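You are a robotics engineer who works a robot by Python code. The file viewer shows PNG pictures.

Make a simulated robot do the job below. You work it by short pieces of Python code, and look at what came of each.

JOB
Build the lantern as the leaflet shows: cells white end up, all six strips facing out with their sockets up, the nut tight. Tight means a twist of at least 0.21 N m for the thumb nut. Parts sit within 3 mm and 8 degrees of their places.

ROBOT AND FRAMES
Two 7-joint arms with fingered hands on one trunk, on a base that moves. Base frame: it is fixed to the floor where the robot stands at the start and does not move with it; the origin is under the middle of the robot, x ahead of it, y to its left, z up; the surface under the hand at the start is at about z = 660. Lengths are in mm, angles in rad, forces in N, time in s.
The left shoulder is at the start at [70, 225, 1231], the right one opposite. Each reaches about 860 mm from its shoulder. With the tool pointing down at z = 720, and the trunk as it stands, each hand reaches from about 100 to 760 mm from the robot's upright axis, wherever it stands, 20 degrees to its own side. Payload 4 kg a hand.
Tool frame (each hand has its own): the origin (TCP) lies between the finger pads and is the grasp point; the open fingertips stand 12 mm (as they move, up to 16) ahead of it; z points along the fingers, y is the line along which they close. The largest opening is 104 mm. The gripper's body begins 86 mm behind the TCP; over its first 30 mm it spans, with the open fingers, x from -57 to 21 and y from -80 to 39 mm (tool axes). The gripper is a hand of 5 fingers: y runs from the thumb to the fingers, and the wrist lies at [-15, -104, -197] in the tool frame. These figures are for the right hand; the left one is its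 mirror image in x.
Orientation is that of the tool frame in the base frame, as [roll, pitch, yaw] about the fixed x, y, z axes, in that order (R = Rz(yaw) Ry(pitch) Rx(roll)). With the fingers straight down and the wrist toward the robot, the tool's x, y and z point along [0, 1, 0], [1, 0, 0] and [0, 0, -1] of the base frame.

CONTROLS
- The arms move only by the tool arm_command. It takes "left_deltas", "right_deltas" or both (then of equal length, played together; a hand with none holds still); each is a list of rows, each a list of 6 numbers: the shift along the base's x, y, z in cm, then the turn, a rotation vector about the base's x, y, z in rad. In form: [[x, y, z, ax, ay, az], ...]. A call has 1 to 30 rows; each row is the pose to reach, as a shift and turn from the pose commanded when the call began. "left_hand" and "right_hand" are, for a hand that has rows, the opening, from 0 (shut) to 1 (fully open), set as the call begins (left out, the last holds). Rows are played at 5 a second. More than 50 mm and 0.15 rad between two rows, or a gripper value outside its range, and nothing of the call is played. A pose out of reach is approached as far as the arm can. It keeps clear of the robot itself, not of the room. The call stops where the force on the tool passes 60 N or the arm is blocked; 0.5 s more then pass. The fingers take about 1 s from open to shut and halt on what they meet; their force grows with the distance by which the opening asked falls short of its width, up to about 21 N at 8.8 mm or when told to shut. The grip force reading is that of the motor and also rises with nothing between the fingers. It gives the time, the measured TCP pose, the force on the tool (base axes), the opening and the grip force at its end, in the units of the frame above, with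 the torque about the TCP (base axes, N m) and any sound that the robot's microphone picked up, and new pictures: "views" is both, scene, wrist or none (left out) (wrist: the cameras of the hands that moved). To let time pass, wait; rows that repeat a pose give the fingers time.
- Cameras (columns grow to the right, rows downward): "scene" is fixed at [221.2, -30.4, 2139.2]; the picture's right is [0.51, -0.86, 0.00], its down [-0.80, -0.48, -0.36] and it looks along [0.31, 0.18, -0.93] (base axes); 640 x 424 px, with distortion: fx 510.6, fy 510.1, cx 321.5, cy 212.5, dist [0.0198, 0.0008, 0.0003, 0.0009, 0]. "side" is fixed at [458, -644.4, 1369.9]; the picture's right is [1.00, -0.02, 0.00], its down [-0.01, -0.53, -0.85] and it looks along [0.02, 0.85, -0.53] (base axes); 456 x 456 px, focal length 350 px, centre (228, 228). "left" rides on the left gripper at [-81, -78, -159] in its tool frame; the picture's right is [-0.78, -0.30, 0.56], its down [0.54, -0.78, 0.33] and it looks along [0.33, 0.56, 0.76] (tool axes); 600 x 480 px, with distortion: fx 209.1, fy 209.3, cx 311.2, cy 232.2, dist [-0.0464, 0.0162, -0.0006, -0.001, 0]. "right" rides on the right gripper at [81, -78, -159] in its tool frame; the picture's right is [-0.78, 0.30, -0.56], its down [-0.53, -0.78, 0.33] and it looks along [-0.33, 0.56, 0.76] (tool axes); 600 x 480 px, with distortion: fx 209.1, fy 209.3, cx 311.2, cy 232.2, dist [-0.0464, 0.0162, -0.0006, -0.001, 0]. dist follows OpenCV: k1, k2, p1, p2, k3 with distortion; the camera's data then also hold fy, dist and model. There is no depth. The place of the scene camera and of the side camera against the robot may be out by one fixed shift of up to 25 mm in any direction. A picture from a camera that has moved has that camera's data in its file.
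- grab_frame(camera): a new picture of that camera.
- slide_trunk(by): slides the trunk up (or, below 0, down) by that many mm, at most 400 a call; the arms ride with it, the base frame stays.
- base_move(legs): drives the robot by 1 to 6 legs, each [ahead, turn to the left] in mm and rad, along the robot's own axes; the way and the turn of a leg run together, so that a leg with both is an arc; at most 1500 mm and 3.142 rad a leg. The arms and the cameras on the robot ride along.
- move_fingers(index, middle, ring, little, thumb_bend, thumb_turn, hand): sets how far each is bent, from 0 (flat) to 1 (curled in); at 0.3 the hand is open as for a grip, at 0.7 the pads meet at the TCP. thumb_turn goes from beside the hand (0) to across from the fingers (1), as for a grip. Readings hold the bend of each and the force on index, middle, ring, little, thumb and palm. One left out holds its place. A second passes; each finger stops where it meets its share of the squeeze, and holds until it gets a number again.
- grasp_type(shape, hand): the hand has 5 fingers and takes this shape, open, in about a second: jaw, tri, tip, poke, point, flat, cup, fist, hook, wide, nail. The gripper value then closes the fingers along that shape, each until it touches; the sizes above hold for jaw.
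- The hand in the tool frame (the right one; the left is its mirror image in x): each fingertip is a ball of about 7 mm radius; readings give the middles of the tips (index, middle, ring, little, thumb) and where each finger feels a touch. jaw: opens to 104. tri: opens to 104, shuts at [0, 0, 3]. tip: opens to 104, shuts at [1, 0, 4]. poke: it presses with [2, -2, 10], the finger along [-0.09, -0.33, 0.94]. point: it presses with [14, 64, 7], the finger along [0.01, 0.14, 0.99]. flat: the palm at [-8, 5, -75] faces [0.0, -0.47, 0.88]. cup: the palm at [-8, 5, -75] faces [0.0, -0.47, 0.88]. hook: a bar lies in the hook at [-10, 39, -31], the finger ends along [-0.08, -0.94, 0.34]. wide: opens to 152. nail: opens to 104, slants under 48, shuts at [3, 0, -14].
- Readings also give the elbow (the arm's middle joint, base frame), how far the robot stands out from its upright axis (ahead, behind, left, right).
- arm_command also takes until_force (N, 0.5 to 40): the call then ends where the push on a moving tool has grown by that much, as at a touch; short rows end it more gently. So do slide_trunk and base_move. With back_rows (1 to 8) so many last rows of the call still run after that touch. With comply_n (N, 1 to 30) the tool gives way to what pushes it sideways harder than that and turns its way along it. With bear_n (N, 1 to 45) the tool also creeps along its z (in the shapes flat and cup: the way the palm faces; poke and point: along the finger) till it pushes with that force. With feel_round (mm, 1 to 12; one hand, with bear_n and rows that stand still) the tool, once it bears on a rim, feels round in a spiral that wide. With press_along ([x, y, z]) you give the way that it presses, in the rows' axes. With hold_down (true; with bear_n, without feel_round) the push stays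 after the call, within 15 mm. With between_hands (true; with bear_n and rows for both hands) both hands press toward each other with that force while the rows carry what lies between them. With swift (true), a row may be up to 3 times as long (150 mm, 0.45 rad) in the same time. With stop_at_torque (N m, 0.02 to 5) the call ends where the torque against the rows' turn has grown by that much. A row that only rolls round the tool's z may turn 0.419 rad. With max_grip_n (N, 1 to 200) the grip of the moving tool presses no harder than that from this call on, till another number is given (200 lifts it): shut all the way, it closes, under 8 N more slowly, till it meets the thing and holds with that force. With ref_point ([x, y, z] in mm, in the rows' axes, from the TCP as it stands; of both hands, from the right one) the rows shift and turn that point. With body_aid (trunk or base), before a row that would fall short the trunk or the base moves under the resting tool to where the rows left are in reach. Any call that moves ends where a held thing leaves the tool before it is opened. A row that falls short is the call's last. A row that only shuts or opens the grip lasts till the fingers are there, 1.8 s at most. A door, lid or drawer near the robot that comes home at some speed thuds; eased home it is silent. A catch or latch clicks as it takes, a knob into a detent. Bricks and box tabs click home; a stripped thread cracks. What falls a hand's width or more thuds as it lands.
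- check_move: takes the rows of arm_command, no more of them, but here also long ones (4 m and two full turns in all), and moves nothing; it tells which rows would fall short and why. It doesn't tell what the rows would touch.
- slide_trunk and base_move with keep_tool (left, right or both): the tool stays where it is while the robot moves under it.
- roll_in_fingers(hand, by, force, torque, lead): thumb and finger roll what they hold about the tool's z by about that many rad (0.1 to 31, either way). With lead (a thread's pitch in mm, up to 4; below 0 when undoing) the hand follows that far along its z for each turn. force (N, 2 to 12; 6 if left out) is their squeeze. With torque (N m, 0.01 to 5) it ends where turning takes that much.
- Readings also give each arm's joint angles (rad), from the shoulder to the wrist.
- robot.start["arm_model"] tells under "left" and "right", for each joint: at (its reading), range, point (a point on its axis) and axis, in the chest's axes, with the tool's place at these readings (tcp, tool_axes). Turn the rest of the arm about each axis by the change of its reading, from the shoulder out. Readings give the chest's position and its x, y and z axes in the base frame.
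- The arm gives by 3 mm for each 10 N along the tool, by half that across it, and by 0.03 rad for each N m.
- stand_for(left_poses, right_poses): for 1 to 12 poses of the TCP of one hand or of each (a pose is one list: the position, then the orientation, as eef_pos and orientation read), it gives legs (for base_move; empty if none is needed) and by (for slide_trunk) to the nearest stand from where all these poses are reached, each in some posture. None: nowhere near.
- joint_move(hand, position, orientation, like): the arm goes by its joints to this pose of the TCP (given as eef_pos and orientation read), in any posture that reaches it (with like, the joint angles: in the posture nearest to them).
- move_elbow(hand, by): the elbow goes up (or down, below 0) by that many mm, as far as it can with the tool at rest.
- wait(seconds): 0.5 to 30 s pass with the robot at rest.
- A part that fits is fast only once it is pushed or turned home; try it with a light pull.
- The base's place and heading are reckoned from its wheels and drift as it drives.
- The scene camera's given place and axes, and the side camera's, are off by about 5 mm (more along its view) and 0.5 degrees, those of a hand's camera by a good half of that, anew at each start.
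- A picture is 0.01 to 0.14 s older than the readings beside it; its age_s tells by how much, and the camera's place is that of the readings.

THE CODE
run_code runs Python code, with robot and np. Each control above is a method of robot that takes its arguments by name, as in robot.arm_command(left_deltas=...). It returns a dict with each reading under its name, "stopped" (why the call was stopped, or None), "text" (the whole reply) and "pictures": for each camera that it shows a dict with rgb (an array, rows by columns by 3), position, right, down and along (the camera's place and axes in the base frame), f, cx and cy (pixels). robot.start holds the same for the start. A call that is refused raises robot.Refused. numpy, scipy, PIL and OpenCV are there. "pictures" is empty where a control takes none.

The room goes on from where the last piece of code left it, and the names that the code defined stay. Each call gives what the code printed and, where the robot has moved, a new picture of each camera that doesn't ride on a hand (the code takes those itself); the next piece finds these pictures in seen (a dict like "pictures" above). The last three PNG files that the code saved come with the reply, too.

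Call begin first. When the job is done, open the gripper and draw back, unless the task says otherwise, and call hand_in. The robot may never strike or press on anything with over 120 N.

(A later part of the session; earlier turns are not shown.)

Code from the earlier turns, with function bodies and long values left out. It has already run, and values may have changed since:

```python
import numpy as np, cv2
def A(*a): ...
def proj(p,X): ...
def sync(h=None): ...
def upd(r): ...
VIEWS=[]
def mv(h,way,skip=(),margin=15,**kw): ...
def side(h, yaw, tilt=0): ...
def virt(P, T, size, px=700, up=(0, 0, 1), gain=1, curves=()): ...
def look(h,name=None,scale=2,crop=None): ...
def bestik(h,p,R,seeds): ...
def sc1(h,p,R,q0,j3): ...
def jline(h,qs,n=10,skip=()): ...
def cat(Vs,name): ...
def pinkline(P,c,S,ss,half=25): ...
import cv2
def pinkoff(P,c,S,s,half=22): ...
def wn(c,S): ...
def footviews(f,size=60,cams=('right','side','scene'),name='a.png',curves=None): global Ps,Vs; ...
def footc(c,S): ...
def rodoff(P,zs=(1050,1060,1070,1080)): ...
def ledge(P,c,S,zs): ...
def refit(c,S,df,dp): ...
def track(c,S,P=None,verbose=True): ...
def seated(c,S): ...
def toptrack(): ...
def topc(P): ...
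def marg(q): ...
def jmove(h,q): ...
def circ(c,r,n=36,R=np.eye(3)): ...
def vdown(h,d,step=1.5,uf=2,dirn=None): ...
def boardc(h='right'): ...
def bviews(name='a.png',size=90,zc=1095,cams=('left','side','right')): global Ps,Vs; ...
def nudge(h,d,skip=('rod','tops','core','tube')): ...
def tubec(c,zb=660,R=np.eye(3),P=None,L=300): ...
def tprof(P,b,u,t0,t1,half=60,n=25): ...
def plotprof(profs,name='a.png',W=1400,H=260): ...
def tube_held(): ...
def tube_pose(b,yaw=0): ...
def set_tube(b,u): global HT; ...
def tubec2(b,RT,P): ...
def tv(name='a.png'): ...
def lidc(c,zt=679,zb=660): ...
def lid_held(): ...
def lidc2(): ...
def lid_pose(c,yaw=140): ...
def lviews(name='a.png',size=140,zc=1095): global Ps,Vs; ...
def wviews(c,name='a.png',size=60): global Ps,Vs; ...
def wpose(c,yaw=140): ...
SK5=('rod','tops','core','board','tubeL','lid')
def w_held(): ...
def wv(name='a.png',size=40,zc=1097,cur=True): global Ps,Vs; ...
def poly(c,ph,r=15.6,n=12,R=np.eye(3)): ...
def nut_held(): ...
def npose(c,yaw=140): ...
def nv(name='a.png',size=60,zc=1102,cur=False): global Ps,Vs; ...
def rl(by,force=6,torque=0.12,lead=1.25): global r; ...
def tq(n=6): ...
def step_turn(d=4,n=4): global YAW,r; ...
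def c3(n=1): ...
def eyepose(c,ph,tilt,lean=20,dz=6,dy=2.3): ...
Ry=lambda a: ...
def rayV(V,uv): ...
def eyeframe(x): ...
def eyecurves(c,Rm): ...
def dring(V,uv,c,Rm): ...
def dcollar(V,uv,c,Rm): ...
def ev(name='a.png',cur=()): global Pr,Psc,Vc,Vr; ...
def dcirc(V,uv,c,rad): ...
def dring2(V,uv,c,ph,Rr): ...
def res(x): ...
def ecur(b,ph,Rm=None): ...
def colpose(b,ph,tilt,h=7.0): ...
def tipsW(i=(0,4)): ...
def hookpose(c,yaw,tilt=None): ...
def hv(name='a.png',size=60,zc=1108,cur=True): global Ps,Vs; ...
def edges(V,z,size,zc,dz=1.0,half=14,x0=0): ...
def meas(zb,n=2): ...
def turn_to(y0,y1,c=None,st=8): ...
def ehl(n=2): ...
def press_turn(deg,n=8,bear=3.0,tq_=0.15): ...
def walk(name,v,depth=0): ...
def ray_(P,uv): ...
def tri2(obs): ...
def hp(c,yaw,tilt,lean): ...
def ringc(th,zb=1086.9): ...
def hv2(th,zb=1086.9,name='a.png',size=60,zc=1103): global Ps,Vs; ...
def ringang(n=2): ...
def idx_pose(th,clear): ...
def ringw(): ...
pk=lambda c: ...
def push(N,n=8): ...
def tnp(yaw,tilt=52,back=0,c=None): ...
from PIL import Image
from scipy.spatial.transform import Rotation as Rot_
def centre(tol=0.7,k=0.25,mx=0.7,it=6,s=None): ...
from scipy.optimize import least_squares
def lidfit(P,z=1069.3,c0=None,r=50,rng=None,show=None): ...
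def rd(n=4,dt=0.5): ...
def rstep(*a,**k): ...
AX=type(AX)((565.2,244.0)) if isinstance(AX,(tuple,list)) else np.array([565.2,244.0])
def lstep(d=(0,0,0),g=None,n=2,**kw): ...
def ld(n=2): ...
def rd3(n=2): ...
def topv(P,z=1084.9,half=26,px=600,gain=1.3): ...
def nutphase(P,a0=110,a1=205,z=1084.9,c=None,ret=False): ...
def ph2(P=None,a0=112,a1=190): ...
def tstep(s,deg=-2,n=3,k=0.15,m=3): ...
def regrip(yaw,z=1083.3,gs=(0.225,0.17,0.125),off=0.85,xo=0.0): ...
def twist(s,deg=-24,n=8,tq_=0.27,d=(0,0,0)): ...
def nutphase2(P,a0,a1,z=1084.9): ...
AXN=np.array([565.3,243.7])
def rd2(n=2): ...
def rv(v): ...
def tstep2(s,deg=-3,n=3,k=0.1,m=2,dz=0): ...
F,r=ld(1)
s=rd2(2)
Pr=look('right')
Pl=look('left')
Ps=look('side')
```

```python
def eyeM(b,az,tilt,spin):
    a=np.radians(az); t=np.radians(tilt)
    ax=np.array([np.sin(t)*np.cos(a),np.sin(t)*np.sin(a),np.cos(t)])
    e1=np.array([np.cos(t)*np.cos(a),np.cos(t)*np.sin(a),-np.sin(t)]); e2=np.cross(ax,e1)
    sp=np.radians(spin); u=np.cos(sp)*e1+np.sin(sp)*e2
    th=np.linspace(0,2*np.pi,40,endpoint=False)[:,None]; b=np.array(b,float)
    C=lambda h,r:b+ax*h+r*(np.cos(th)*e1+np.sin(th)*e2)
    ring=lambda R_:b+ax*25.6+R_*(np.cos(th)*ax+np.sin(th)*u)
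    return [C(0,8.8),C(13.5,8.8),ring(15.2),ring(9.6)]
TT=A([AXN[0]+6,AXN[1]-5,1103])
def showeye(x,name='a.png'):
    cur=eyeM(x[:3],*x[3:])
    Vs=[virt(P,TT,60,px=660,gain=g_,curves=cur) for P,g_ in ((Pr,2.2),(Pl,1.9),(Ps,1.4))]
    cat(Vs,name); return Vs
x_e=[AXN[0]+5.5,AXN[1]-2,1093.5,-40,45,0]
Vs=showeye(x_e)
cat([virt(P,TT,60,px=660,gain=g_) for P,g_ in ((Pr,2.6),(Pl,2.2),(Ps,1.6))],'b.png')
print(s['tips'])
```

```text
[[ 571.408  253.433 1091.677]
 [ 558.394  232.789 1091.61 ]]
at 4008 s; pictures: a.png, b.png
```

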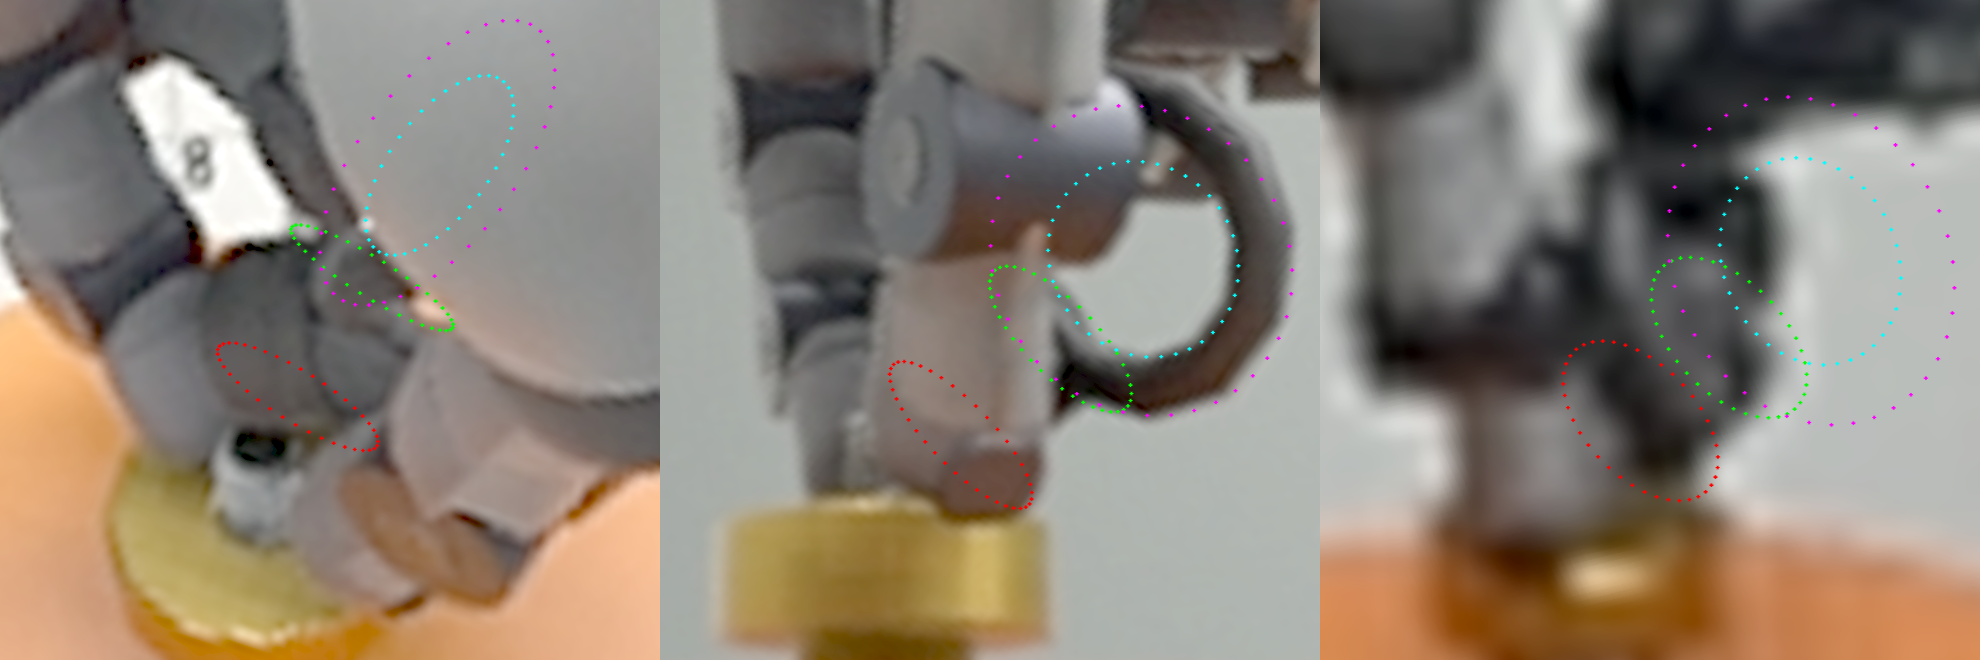

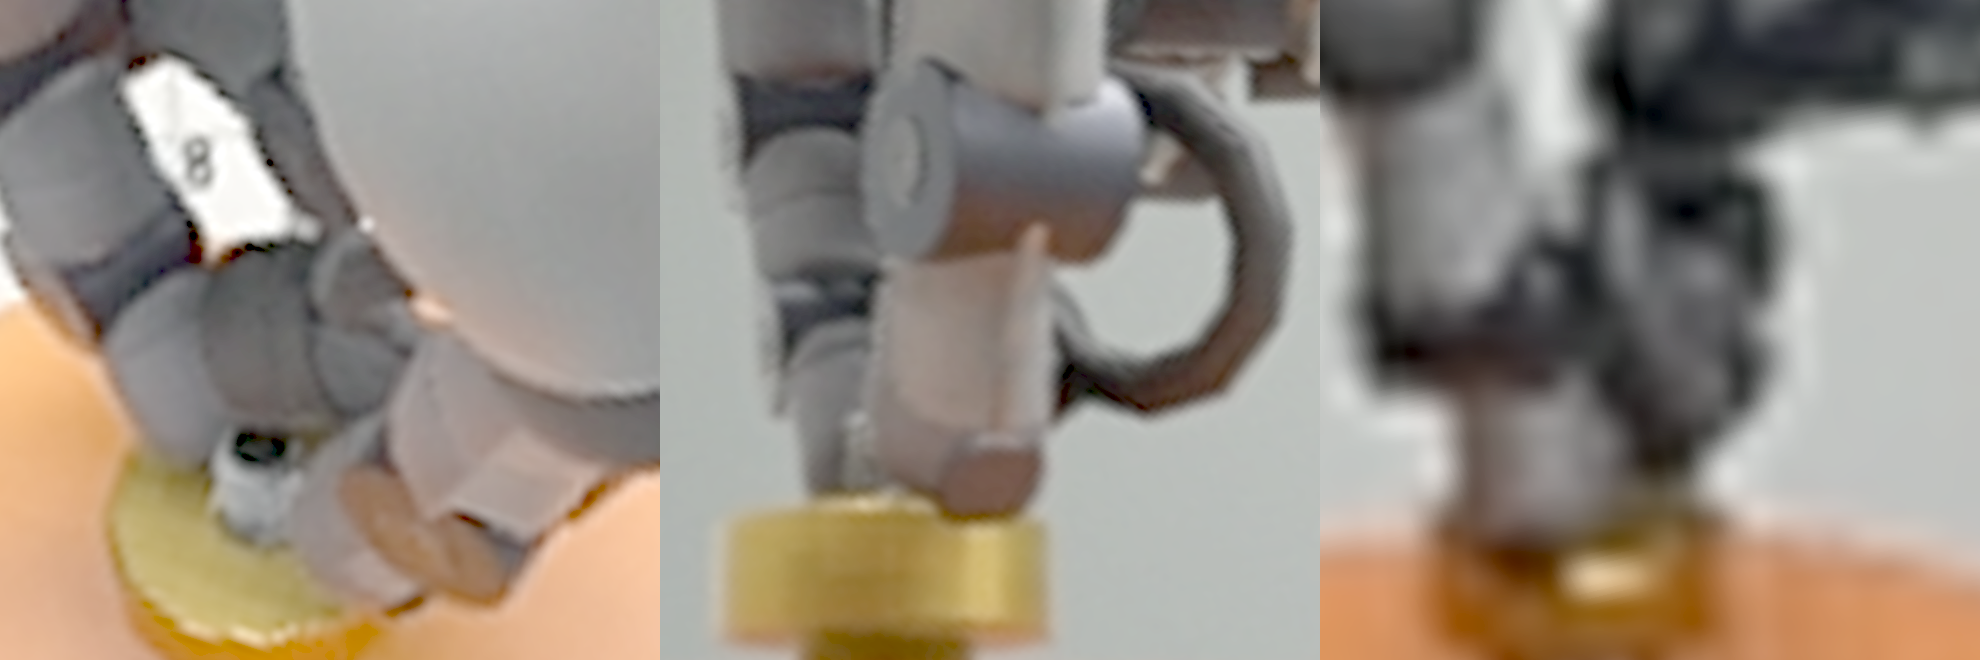

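```python
def eaxis(az,tilt):
    a=np.radians(az); t=np.radians(tilt); return np.array([np.sin(t)*np.cos(a),np.sin(t)*np.sin(a),np.cos(t)])
def pv(V,X):
    d=np.array(X)-V['position']; return np.array([V['cx']+V['f']*(d@V['right'])/(d@V['along']),V['cy']+V['f']*(d@V['down'])/(d@V['along'])])
def res_(x):
    b=x[:3]; ax=eaxis(x[3],x[4])
    return np.r_[pv(Vs[0],b)-[243,338],pv(Vs[0],b+13.5*ax)-[358,322],pv(Vs[1],b+25.6*ax)-[470,240],0.3*(pv(Vs[2],b+25.6*ax)-[372,270]),0.5*(pv(Vs[1],b+13.5*ax)-[365,325])]
f=least_squares(res_,[AXN[0]+3,AXN[1]+2,1097,-70,55]); print(f.x,f.fun.round(0))
x_e=[*f.x,0]
Vs=showeye(x_e)
Rm_=s['R']; print('tool coords: bottom',(np.array(x_e[:3])-s['p'])@Rm_,'axis',eaxis(x_e[3],x_e[4])@Rm_, 'rod top',(A([*AXN,1094.3])-s['p'])@Rm_)
```

```text
[ 573.674  247.495 1097.12   -93.177   60.982] [-3.  4.  7. -8. -6.  1. -3. 10.  1. -1.]
tool coords: bottom [-3.288 10.133 -3.064] axis [-0.488 -0.707 -0.511] rod top [ 1.09   1.955 -0.53 ]
at 4008 s; pictures: a.png
```

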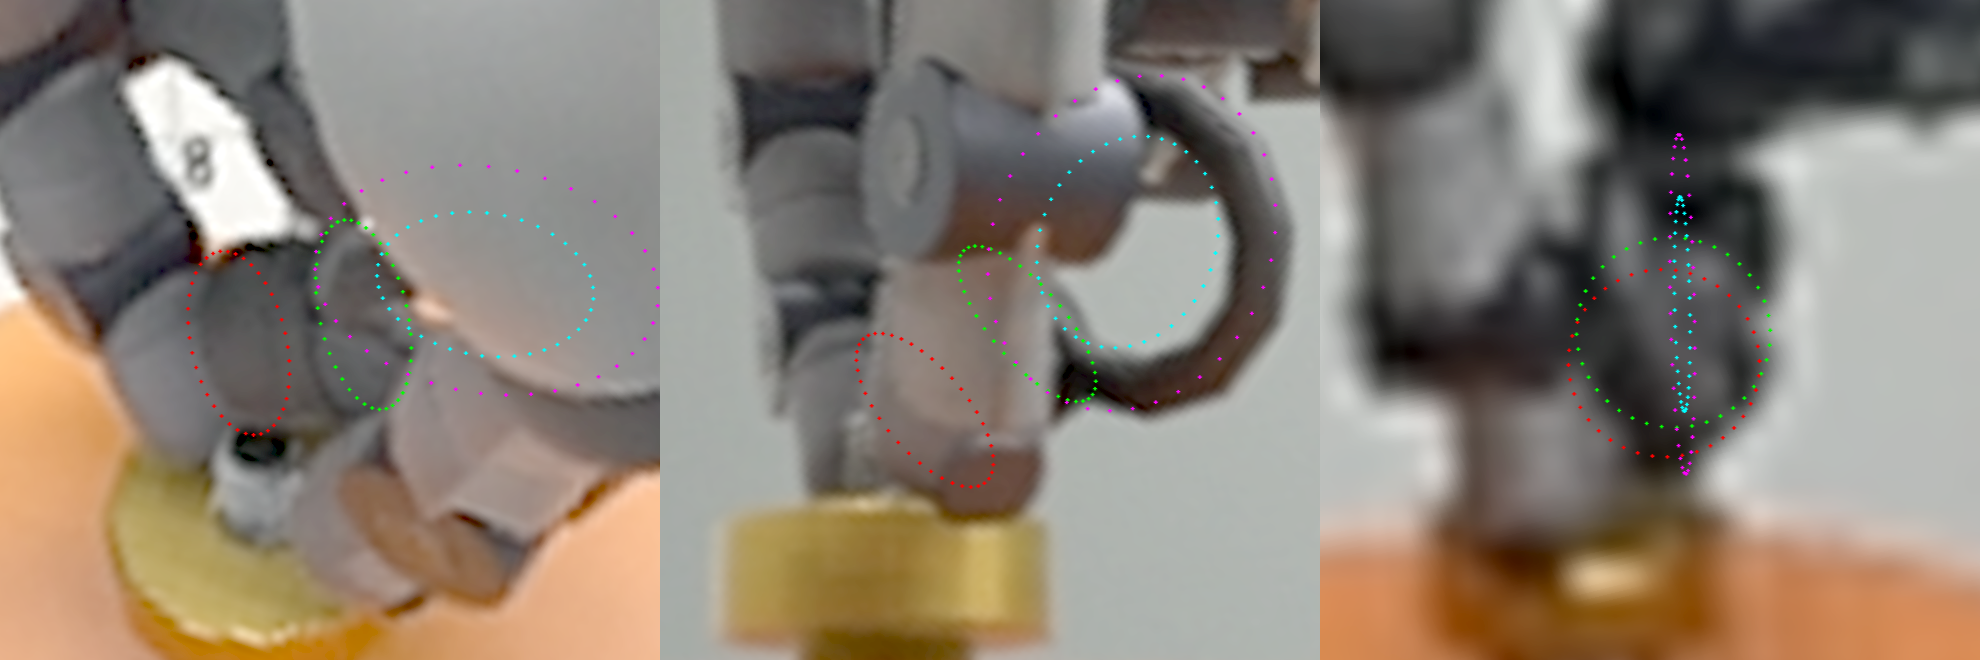

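```python
def eyelook(name='a.png',size=120,T=None):
    global Pr,Pl,Ps
    Pr=look('right'); Pl=look('left'); Ps=look('side')
    T=A([AXN[0]+3,AXN[1]-8,1090]) if T is None else T
    cat([virt(P,T,size,px=660,gain=g_) for P,g_ in ((Pr,1.6),(Pl,1.6),(Ps,1.3))],name)
r=rstep((0,0,0),n=5,max_grip_n=1.5); s=rd2(2)
print(s['r']['right_fingertips'],s['r'].get('right_touch'),s['r']['right_bend'])
eyelook()
```

```text
heard: thud
F [ 1.9 -0.9 17.6] Tz 0.013 ff [0.8 0.  0. ] grip 1.2 gap 16.9 z [1092.7 1092.2] r [11.9 11.9] az [  50. -115.] yaw 143.0 thx 0.0 | FL [-1.2 -0.   0.1] TLz 0.005 thL 0.0
[[1.8, 12.5, 2.1], [-8.3, -3.8, -48.3], [-24.0, -6.7, -55.3], [-37.3, -8.0, -62.3], [0.0, -11.0, 1.7]] [[1.7, 6.5, 2.5], None, None, None, None] [0.68, 0.94, 0.96, 0.97, 0.66, 1.0]
at 4010 s; pictures: scene, side, a.png
```

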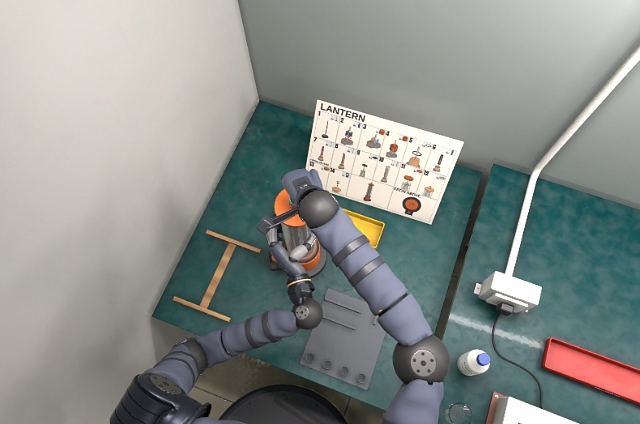

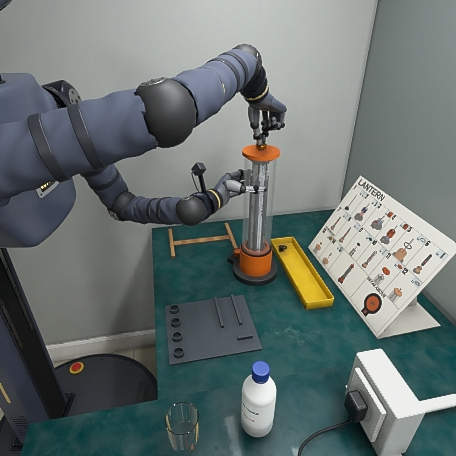

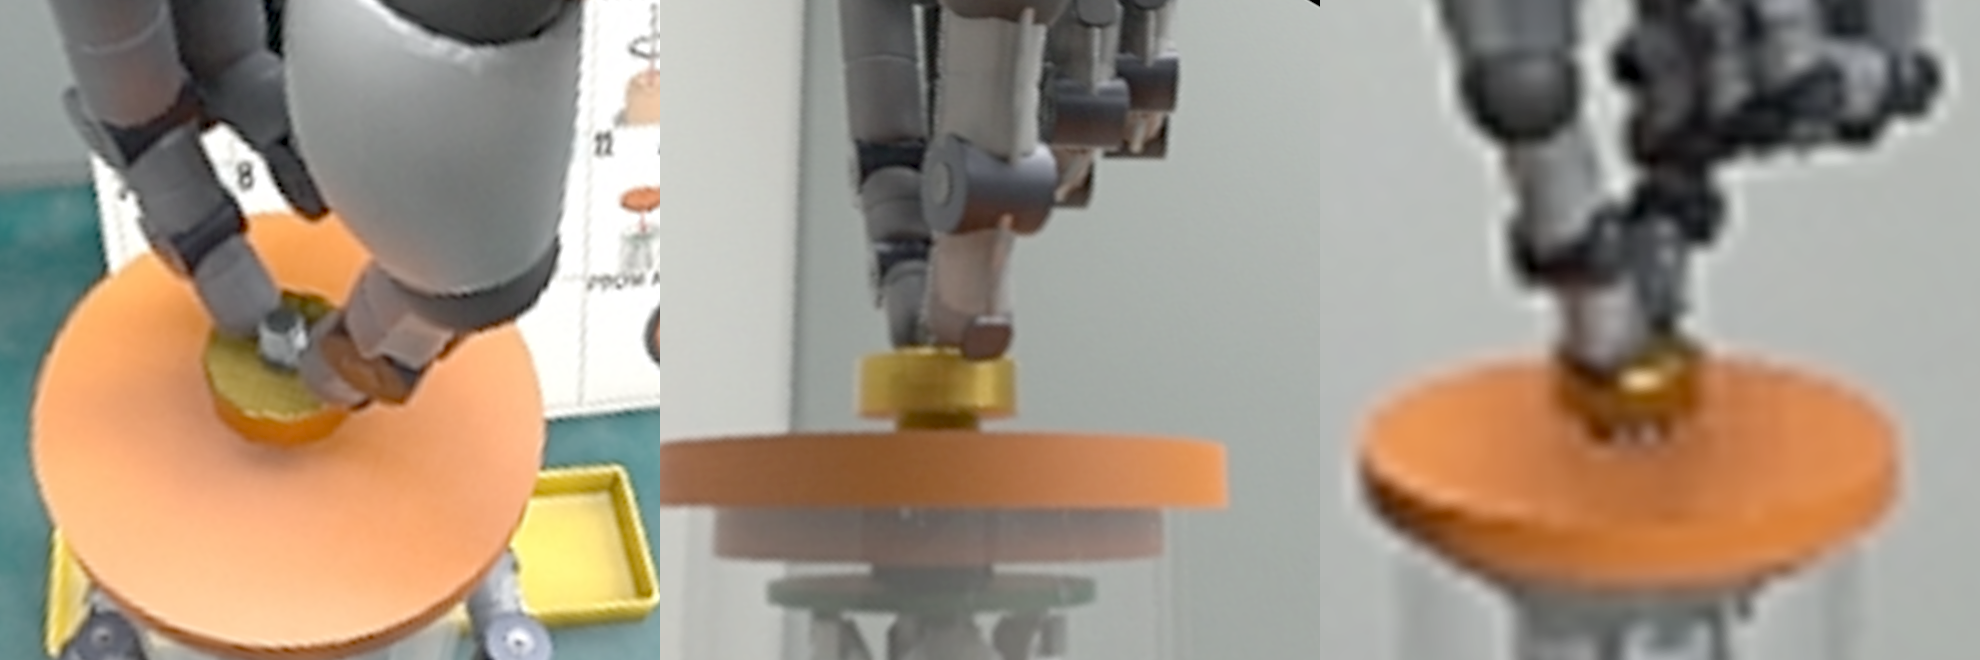

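```python
for i in range(6):
    rstep((0,0,2.5),n=3); s=rd2(1)
    if s['F'][2]<3: break
rstep(g=0.42,n=6,max_grip_n=200); s=rd2(1)
rstep((0,0,25),n=6); s=rd2(1); sync('right')
F,r=ld(1)
Ps=look('side'); Pc=look('scene'); Pr=look('right')
cat([virt(P,A([665,320,670]),200,px=660,gain=1.1) for P in (Ps,Pc,Pr)],'a.png')
```

```text
F [ 1.4  0.3 14.6] Tz -0.018 ff [0.9 0.  0. ] grip 1.8 gap 16.3 z [1092.9 1092.3] r [10.8 11. ] az [  53. -118.] yaw 142.9 thx 0.0 | FL [-1.7  0.  -0.1] TLz 0.010 thL 0.0
F [ 0.4 -0.2 10.4] Tz -0.030 ff [0.6 0.  0. ] grip 1.7 gap 16.5 z [1093.3 1092.9] r [10.3 11.4] az [  60. -124.] yaw 142.9 thx 0.0 | FL [-1.6 -0.8 -0. ] TLz 0.004 thL 0.1
STOP stopped in row 2 (right hand): the held thing left the tool; the commanded pose is now the measured one
F [-0.2 -0.7  2.8] Tz 0.008 ff [0.  0.1 0.1] grip 0.0 gap 15.8 z [1089.7 1091.8] r [17.4 15.8] az [  55. -124.] yaw 142.9 thx 0.9 | FL [-3.  -0.2  0.1] TLz -0.018 thL 7.8
F [0. 0. 0.] Tz 0.020 ff [0.  0.1 0.1] grip 0.2 gap 38.0 z [1088.7 1089.3] r [26.4 29.2] az [  53. -125.] yaw 142.9 thx -0.1 | FL [-2.8 -0.4  0.7] TLz -0.029 thL 8.0
F [-0.4 -0.4 -0.1] Tz -0.021 ff [0.  0.1 0. ] grip 0.0 gap 38.7 z [1114.4 1114.7] r [27.8 29.2] az [  52. -124.] yaw 143.0 thx -0.1 | FL [-2.  -0.4  1.1] TLz 0.001 thL 9.7
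L F [-1.9 -0.1  1. ] T [0.04 0.06 0.  ] gap 77.3 grip 8.0 ff [3.8, 0.7, 0.3, 3.5, 6.8, 0.0] p [562.0, 244.1, 979.3] tips [[-7.6, 45.4, 3.6], [10.8, 46.0, 3.8], [-0.4, -47.7, 3.3]]
at 4024 s; pictures: scene, side, a.png
```

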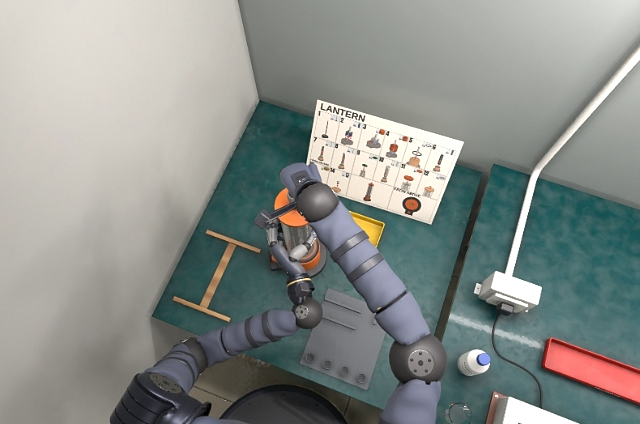

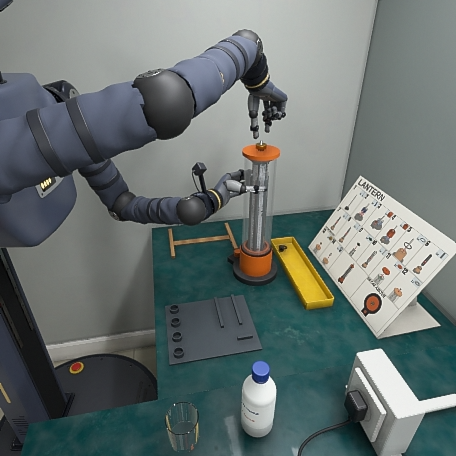

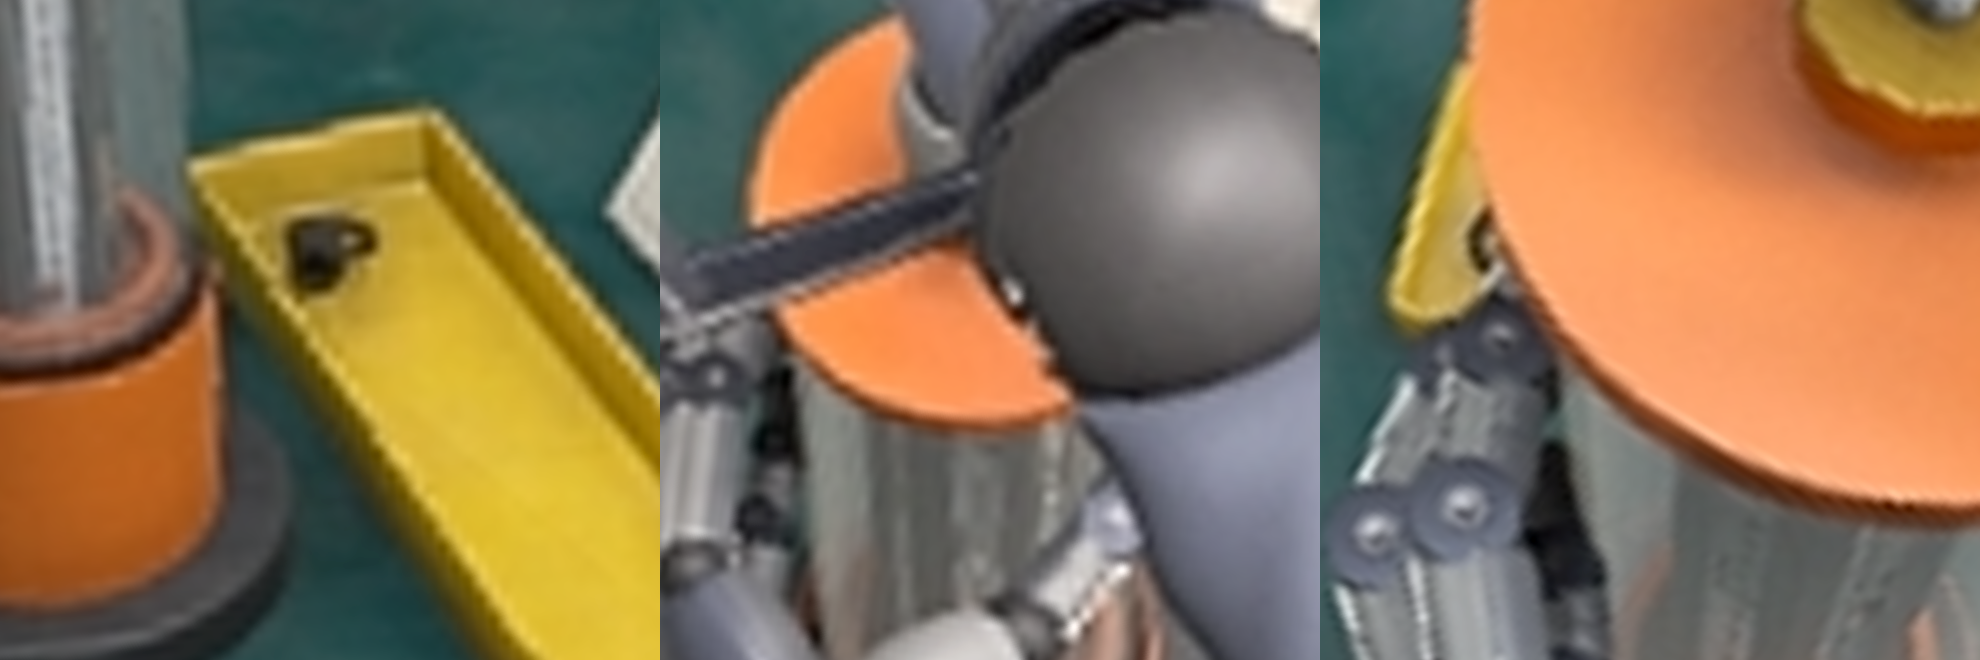

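```python
lstep(g=0.8,n=5); F,r=ld(1)
for i in range(3):
    if np.linalg.norm(F[:2])<0.9: break
    d=F[:2]/np.linalg.norm(F[:2])*min(1.0,0.3*np.linalg.norm(F[:2])); lstep((d[0],d[1],0),n=2); F,r=ld(1)
lstep(g=0.755,n=5); F,r=ld(1)
lstep(g=0.72,n=5); F,r=ld(2)
sync('left'); sync('right')
mv('right',[(A([*AXN,1125]),side('right',150,90))],skip=SK5)
Pr=look('right'); print(nutphase2(Pr,100,270), lidfit(Pr,c0=AXN,rng=0.3))
Image.fromarray(topv(Pr,half=22,gain=1.0)).save('a.png')
```

```text
L F [ 0.5 -0.5  0.4] T [-0.02 -0.01 -0.01] gap 79.9 grip 0.1 ff [0.1, 0.0, 0.0, 0.1, 0.2, 0.0] p [561.9, 243.2, 979.1] tips [[-5.9, 47.6, 4.0], [11.6, 47.7, 4.0], [0.3, -50.5, 3.0]]
L F [0.4 0.3 0.9] T [ 0.04  0.   -0.11] gap 81.9 grip 8.5 ff [3.5, 2.1, 1.3, 0.5, 7.1, 0.0] p [562.1, 242.2, 979.9] tips [[-6.3, 47.0, 3.9], [11.5, 47.7, 4.7], [-0.1, -48.5, 2.7]]
L F [0.6 0.5 0.9] T [ 0.06 -0.02 -0.05] gap 80.7 grip 11.8 ff [4.9, 2.8, 2.4, 0.5, 10.2, 0.0] p [562.2, 242.3, 980.0] tips [[-5.5, 45.1, 3.5], [11.5, 47.7, 4.7], [0.7, -47.0, 3.0]]
R t=4031 p [565.5, 245.6, 1123.0] F [0.3, -1.1, 0.3] T [0.01, 0.0, 0.01] gap 39.3 grip 0.1 ff [0.0, 0.0, 0.0, 0.1, 0.0, 0.1]  
(array([565.8, 243.7]), np.float64(5.8), np.float64(0.19), np.float64(0.28)) (array([565.184, 243.427]), 33, np.float64(0.4369075725510195))
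at 4031 s; pictures: scene, side, a.png
```

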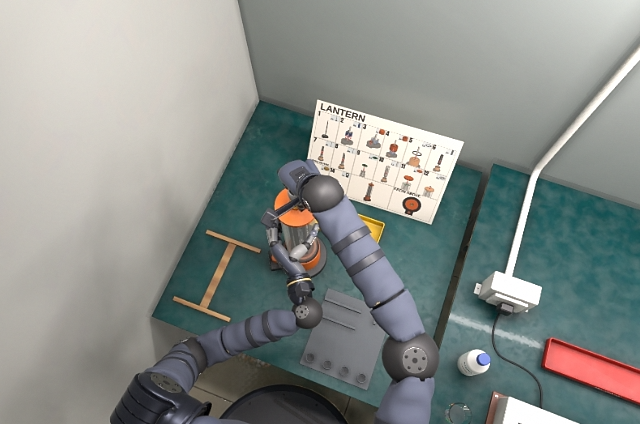

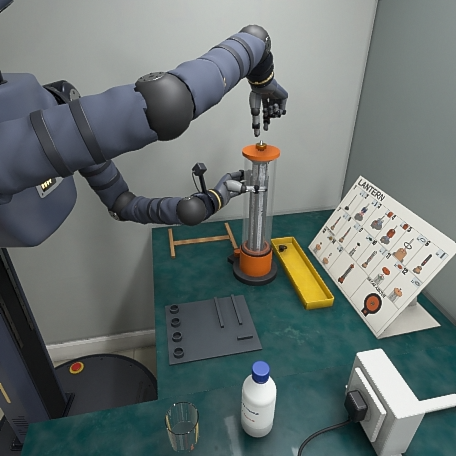

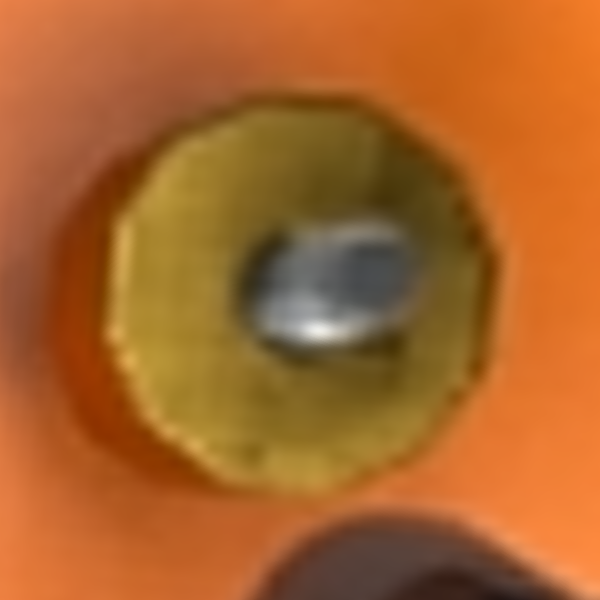

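```python
Ps=look('side')
ids=[i for i in range(1300,len(VIEWS)) if VIEWS[i].get('h')=='side' and 'rgb' in VIEWS[i]]; print(ids)
def knob(P):
    V=virt(P,A([512,305,700]),90,px=450); im=V['rgb'].astype(float)
    return V
sel=[ids[0],ids[len(ids)//2],ids[-4],ids[-1]]
Image.fromarray(np.hstack([virt(VIEWS[i],A([525,295,690]),110,px=480,gain=1.4)['rgb'] for i in sel])).save('a.png'); print(sel)
idl=[i for i in range(1300,len(VIEWS)) if VIEWS[i].get('h')=='left' and 'rgb' in VIEWS[i]]; Pl=look('left'); print(idl)
Image.fromarray(np.hstack([virt(P,A([*AXN,1025]),70,px=480,gain=1.6)['rgb'] for P in (VIEWS[1327],VIEWS[1355],VIEWS[idl[-4]],Pl)])).save('b.png')
```

```text
[1322, 1330, 1350, 1353, 1359, 1362, 1367, 1371, 1374, 1375, 1379]
[1322, 1362, 1371, 1379]
[1321, 1325, 1327, 1329, 1331, 1333, 1336, 1338, 1340, 1346, 1349, 1352, 1355, 1358, 1361, 1365, 1370, 1373]
at 4031 s; pictures: a.png, b.png
```

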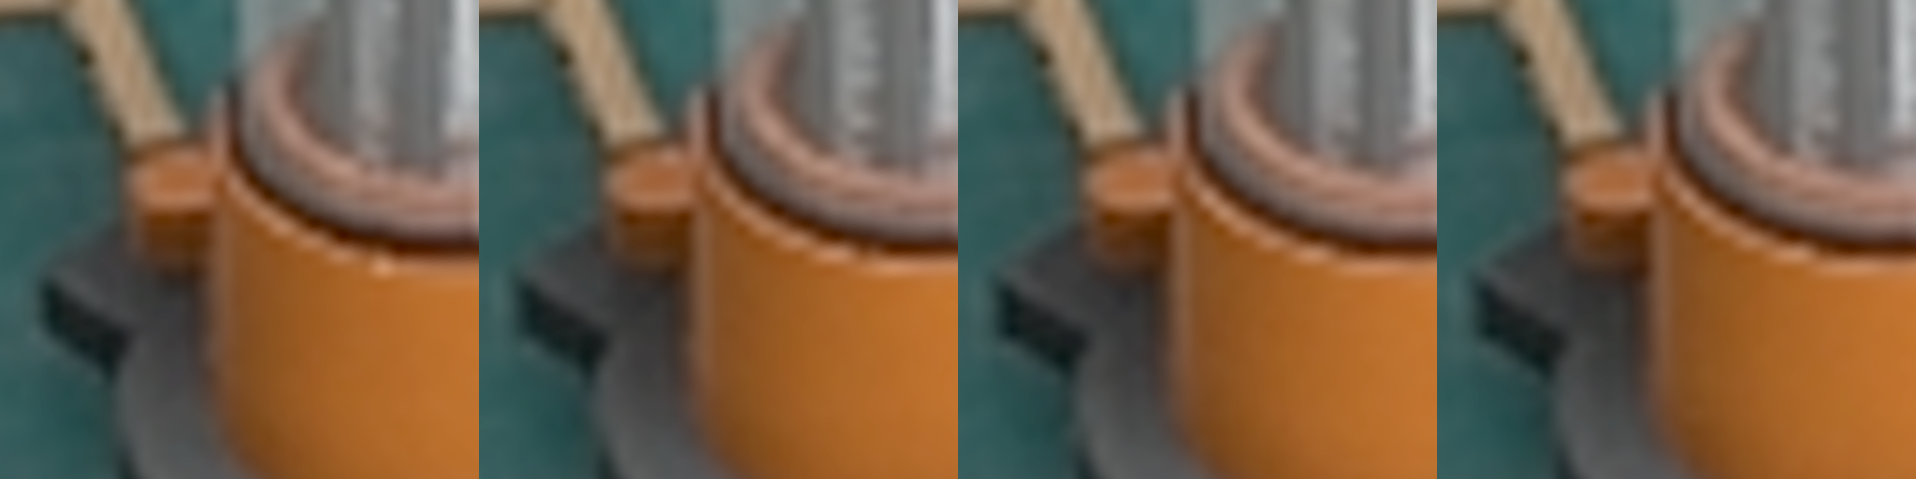

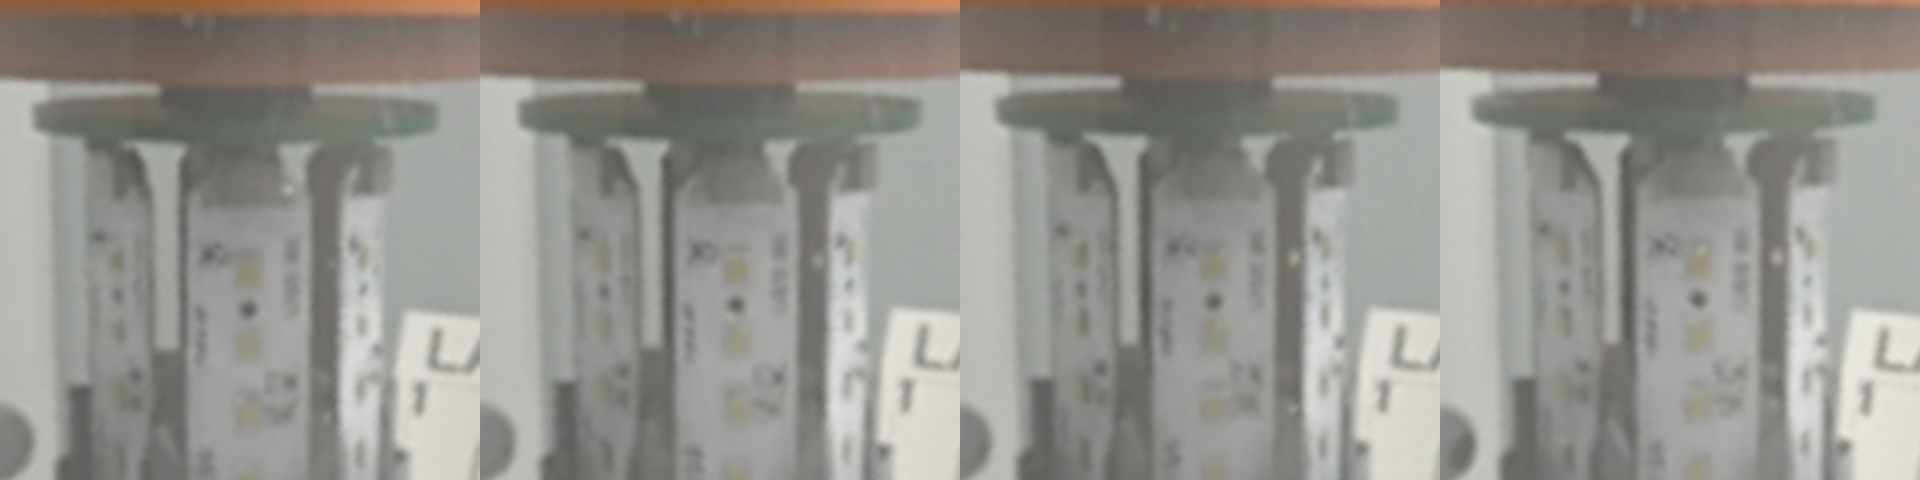

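```python
def topo(P,a0,a1,px=480,half=19,gain=1.0):
    c,ph,amp,sd=nutphase2(P,a0,a1)
    u=np.linspace(-half,half,px); X,Y=np.meshgrid(u,-u)
    W=np.c_[c[0]+X.ravel(),c[1]+Y.ravel(),np.full(X.size,1084.9)]
    uv=proj(P,W)[:,:2].reshape(px,px,2).astype(np.float32)
    im=(cv2.remap(P['rgb'],uv[...,0],uv[...,1],cv2.INTER_CUBIC).astype(float)*gain).clip(0,255).astype(np.uint8)
    k=px/2/half
    for a in np.radians(ph+30*np.arange(12)):
        cv2.line(im,(int(px/2+16*k*np.cos(a)),int(px/2-16*k*np.sin(a))),(int(px/2+18*k*np.cos(a)),int(px/2-18*k*np.sin(a))),(0,0,255),1)
    cv2.putText(im,f"{P.get('id')} ph {ph} a {amp}",(5,18),0,0.6,(0,0,0),2)
    return im
idr=[i for i in range(1300,len(VIEWS)) if VIEWS[i].get('h')=='right' and 'rgb' in VIEWS[i]]; print(idr)
r1=[topo(VIEWS[1326],100,240),topo(VIEWS[1328],100,240,gain=1.3),topo(VIEWS[1356],110,250),topo(VIEWS[1357],100,220,gain=1.3)]
r2=[topo(VIEWS[1360],100,210,gain=1.4),topo(VIEWS[1364],100,220,gain=1.4),topo(VIEWS[1372],100,220,gain=1.4),topo(Pr,100,270)]
Image.fromarray(np.vstack([np.hstack(r1),np.hstack(r2)])).save('a.png')
```

```text
[1323, 1324, 1326, 1328, 1332, 1334, 1335, 1337, 1339, 1341, 1342, 1343, 1344, 1345, 1347, 1348, 1351, 1354, 1356, 1357, 1360, 1363, 1364, 1366, 1369, 1372, 1377, 1378]
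at 4031 s; pictures: a.png
```

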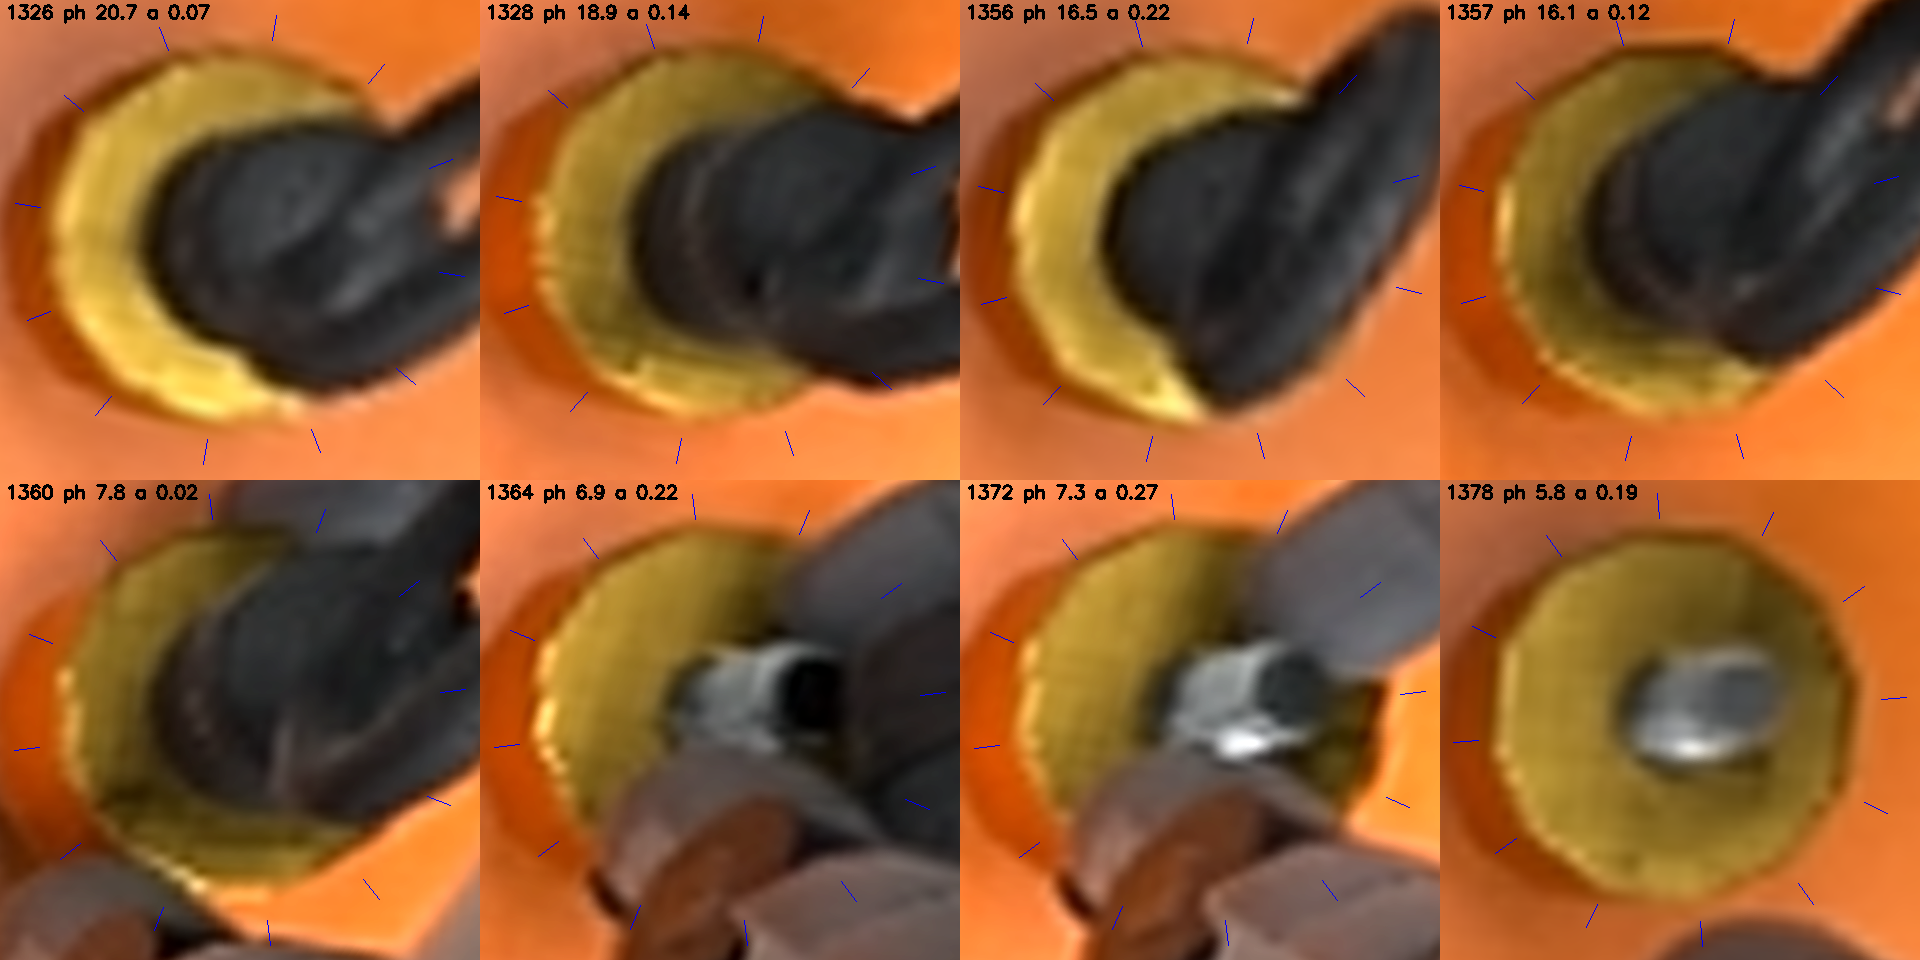

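```python
AXN=np.array([565.3,243.6])
def goto(tgt,Rm,tol=0.9,it=2,uf=2):
    s=rd2(1)
    for k in range(it):
        w=Rot_.from_matrix(Rm@s['R'].T).as_rotvec(); d=(np.array(tgt)-s['p'])/10
        n=max(2,int(max(np.linalg.norm(w)/0.1,np.linalg.norm(d)/0.5))+2)
        rows=[[*map(float,d*min(1,(i+1)/(n-1))),*map(float,w*min(1,(i+1)/(n-1)))] for i in range(n)]
        r=robot.arm_command(right_deltas=rows,until_force=uf); upd(r)
        if r['stopped']: print(r['stopped']); return rd2(1)
        s=rd2(1)
        if np.linalg.norm(np.array(tgt)-s['p'])<tol: break
    return s
def Rn(yaw):
    Rm=side('right',yaw,90); return rv(-0.025*Rm[:,0])@Rm
s=goto([*AXN,1100],Rn(143),it=1)
s=goto([*AXN,1082.3],Rn(143))
print(nutphase2(look('right'),100,215))
for g in (0.3,0.26,0.225):
    rstep(g=g,n=6); s=rd2(1)
print(nutphase2(look('right'),100,205))
```

```text
F [ 0.2 -0.2 -0.3] Tz 0.019 ff [0.1 0.1 0. ] grip 0.0 gap 39.3 z [1117.9 1120.1] r [30.  27.4] az [  63. -122.] yaw 150.3 thx -0.1 | FL [0.7 0.7 1.1] TLz -0.101 thL 10.2
F [ 0.1  0.4 -0.2] Tz 0.020 ff [0.  0.1 0.1] grip 0.2 gap 40.0 z [1095.8 1096.9] r [26.1 31.4] az [  54. -127.] yaw 142.8 thx -0.1 | FL [0.  0.7 1.2] TLz -0.052 thL 10.3
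F [0.1 0.1 0.2] Tz -0.000 ff [0.  0.1 0.1] grip 0.1 gap 40.0 z [1096.  1096.9] r [26.5 31.4] az [  53. -127.] yaw 142.8 thx -0.1 | FL [0.1 0.6 1.2] TLz -0.062 thL 10.1
F [0.3 0.4 0. ] Tz 0.010 ff [0. 0. 0.] grip 0.2 gap 40.0 z [1077.8 1079.6] r [28.6 28.6] az [  50. -125.] yaw 142.8 thx -0.1 | FL [0.3 0.3 1.2] TLz -0.091 thL 10.3
F [-0.   0.2 -0.2] Tz -0.030 ff [0.  0.1 0.1] grip 0.0 gap 40.5 z [1077.  1078.4] r [27.3 29.9] az [  51. -126.] yaw 143.2 thx -0.1 | FL [0.4 0.5 1. ] TLz 0.009 thL 10.4
(array([565.1, 243.3]), np.float64(11.1), np.float64(0.14), np.float64(0.14))
F [-0.1 -0.  -0.3] Tz -0.000 ff [0.1 0.1 0. ] grip 0.1 gap 31.7 z [1078.7 1078.1] r [24.8 23.2] az [  56. -127.] yaw 143.2 thx 0.5 | FL [ 0.1 -0.1  0.7] TLz -0.070 thL 10.2
F [ 0.3 -0.2 -0.1] Tz -0.030 ff [0.  0.1 0. ] grip 0.2 gap 29.2 z [1078.1 1077.5] r [23.9 20.5] az [  56. -125.] yaw 143.2 thx -0.3 | FL [-0.   0.6  0.2] TLz -0.032 thL 10.2
F [-0.4 -0.2  0.8] Tz 0.020 ff [0.1 0.  0.1] grip 7.2 gap 26.7 z [1079.2 1078.7] r [22.5 20.4] az [  57. -125.] yaw 143.4 thx -0.8 | FL [-0.1  1.2 -0.2] TLz -0.024 thL 10.6
(array([564.9, 243.5]), np.float64(8.2), np.float64(0.23), np.float64(0.12))
at 4045 s; pictures: scene, side
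```

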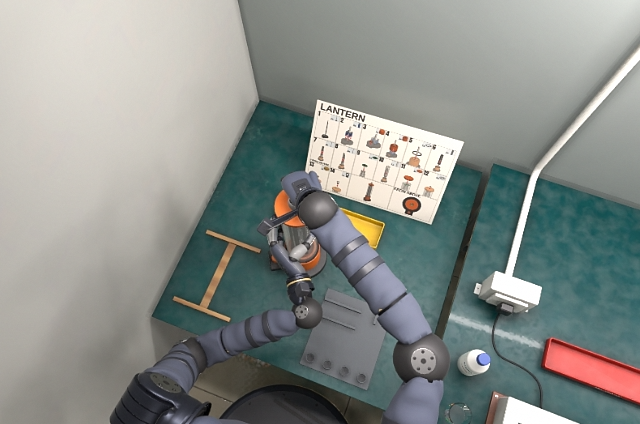

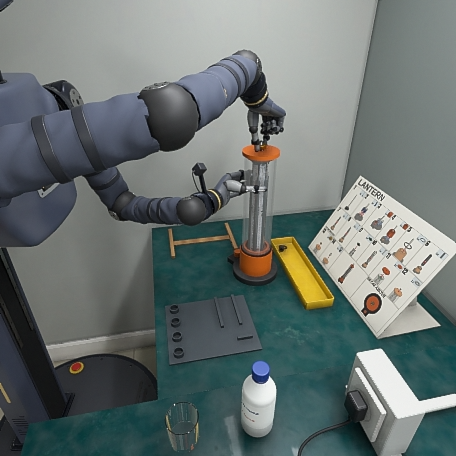

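```python
for g in (0.19,0.158):
    rstep(g=g,n=6); s=rd2(2)
    if s['tips'][:,2].max()>1082: break
print(nutphase2(look('right'),100,205))
if s['tips'][:,2].max()<1082:
  for i in range(5):
    s=tstep2(s,-2.5,m=3,dz=-0.15); print('        ',nutphase2(look('right'),100,200))
    if s['T'][2]>0.28 or s['tips'][:,2].max()>1082 or np.linalg.norm(s['F'])>7: break
```

```text
STOP stopped in row 3 (right hand): the held thing left the tool; the commanded pose is now the measured one
F [-0.2 -0.3  0.1] Tz 0.050 ff [0.  0.1 0. ] grip 9.7 gap 23.7 z [1079.5 1079.1] r [21.5 20.5] az [  53. -121.] yaw 143.4 thx -2.0 | FL [-0.4  0.6  0. ] TLz -0.027 thL 11.0
F [-1.4  1.4 -0.2] Tz 0.048 ff [0.1 0.  0.1] grip 14.8 gap 22.4 z [1078.8 1079.2] r [20.2 20.2] az [  56. -122.] yaw 143.4 thx -1.5 | FL [ 0.5 -0.6  1.1] TLz 0.022 thL 10.9
(array([565.3, 243.2]), np.float64(8.0), np.float64(0.16), np.float64(0.14))
F [-1.1  2.6  0. ] Tz 0.097 ff [0.  0.  0.1] grip 13.4 gap 22.1 z [1080.4 1080.1] r [20.8 19.4] az [  49. -119.] yaw 141.1 thx -2.7 | FL [ 0.6 -1.7  1.7] TLz -0.011 thL 10.1
         (array([565.9, 243.1]), np.float64(7.7), np.float64(0.13), np.float64(0.12))
F [-1.4  2.2  0.1] Tz 0.120 ff [0. 0. 0.] grip 13.7 gap 22.2 z [1080.8 1080.4] r [21.1 19.1] az [  47. -121.] yaw 138.8 thx -2.7 | FL [ 0.7 -1.5  1.3] TLz -0.012 thL 10.3
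         (array([565.7, 242.8]), np.float64(6.1), np.float64(0.21), np.float64(0.14))
F [-1.4 -1.1 16. ] Tz 0.036 ff [2.2 0.  0.1] grip 3.4 gap 16.3 z [1092. 1091.] r [ 9.8 11. ] az [  53. -127.] yaw 135.5 thx -1.0 | FL [ 0.8  2.  -0. ] TLz -0.086 thL 0.1
         (array([564.7, 243.1]), np.float64(1.3), np.float64(0.07), np.float64(0.33))
at 4057 s; pictures: scene, side
```

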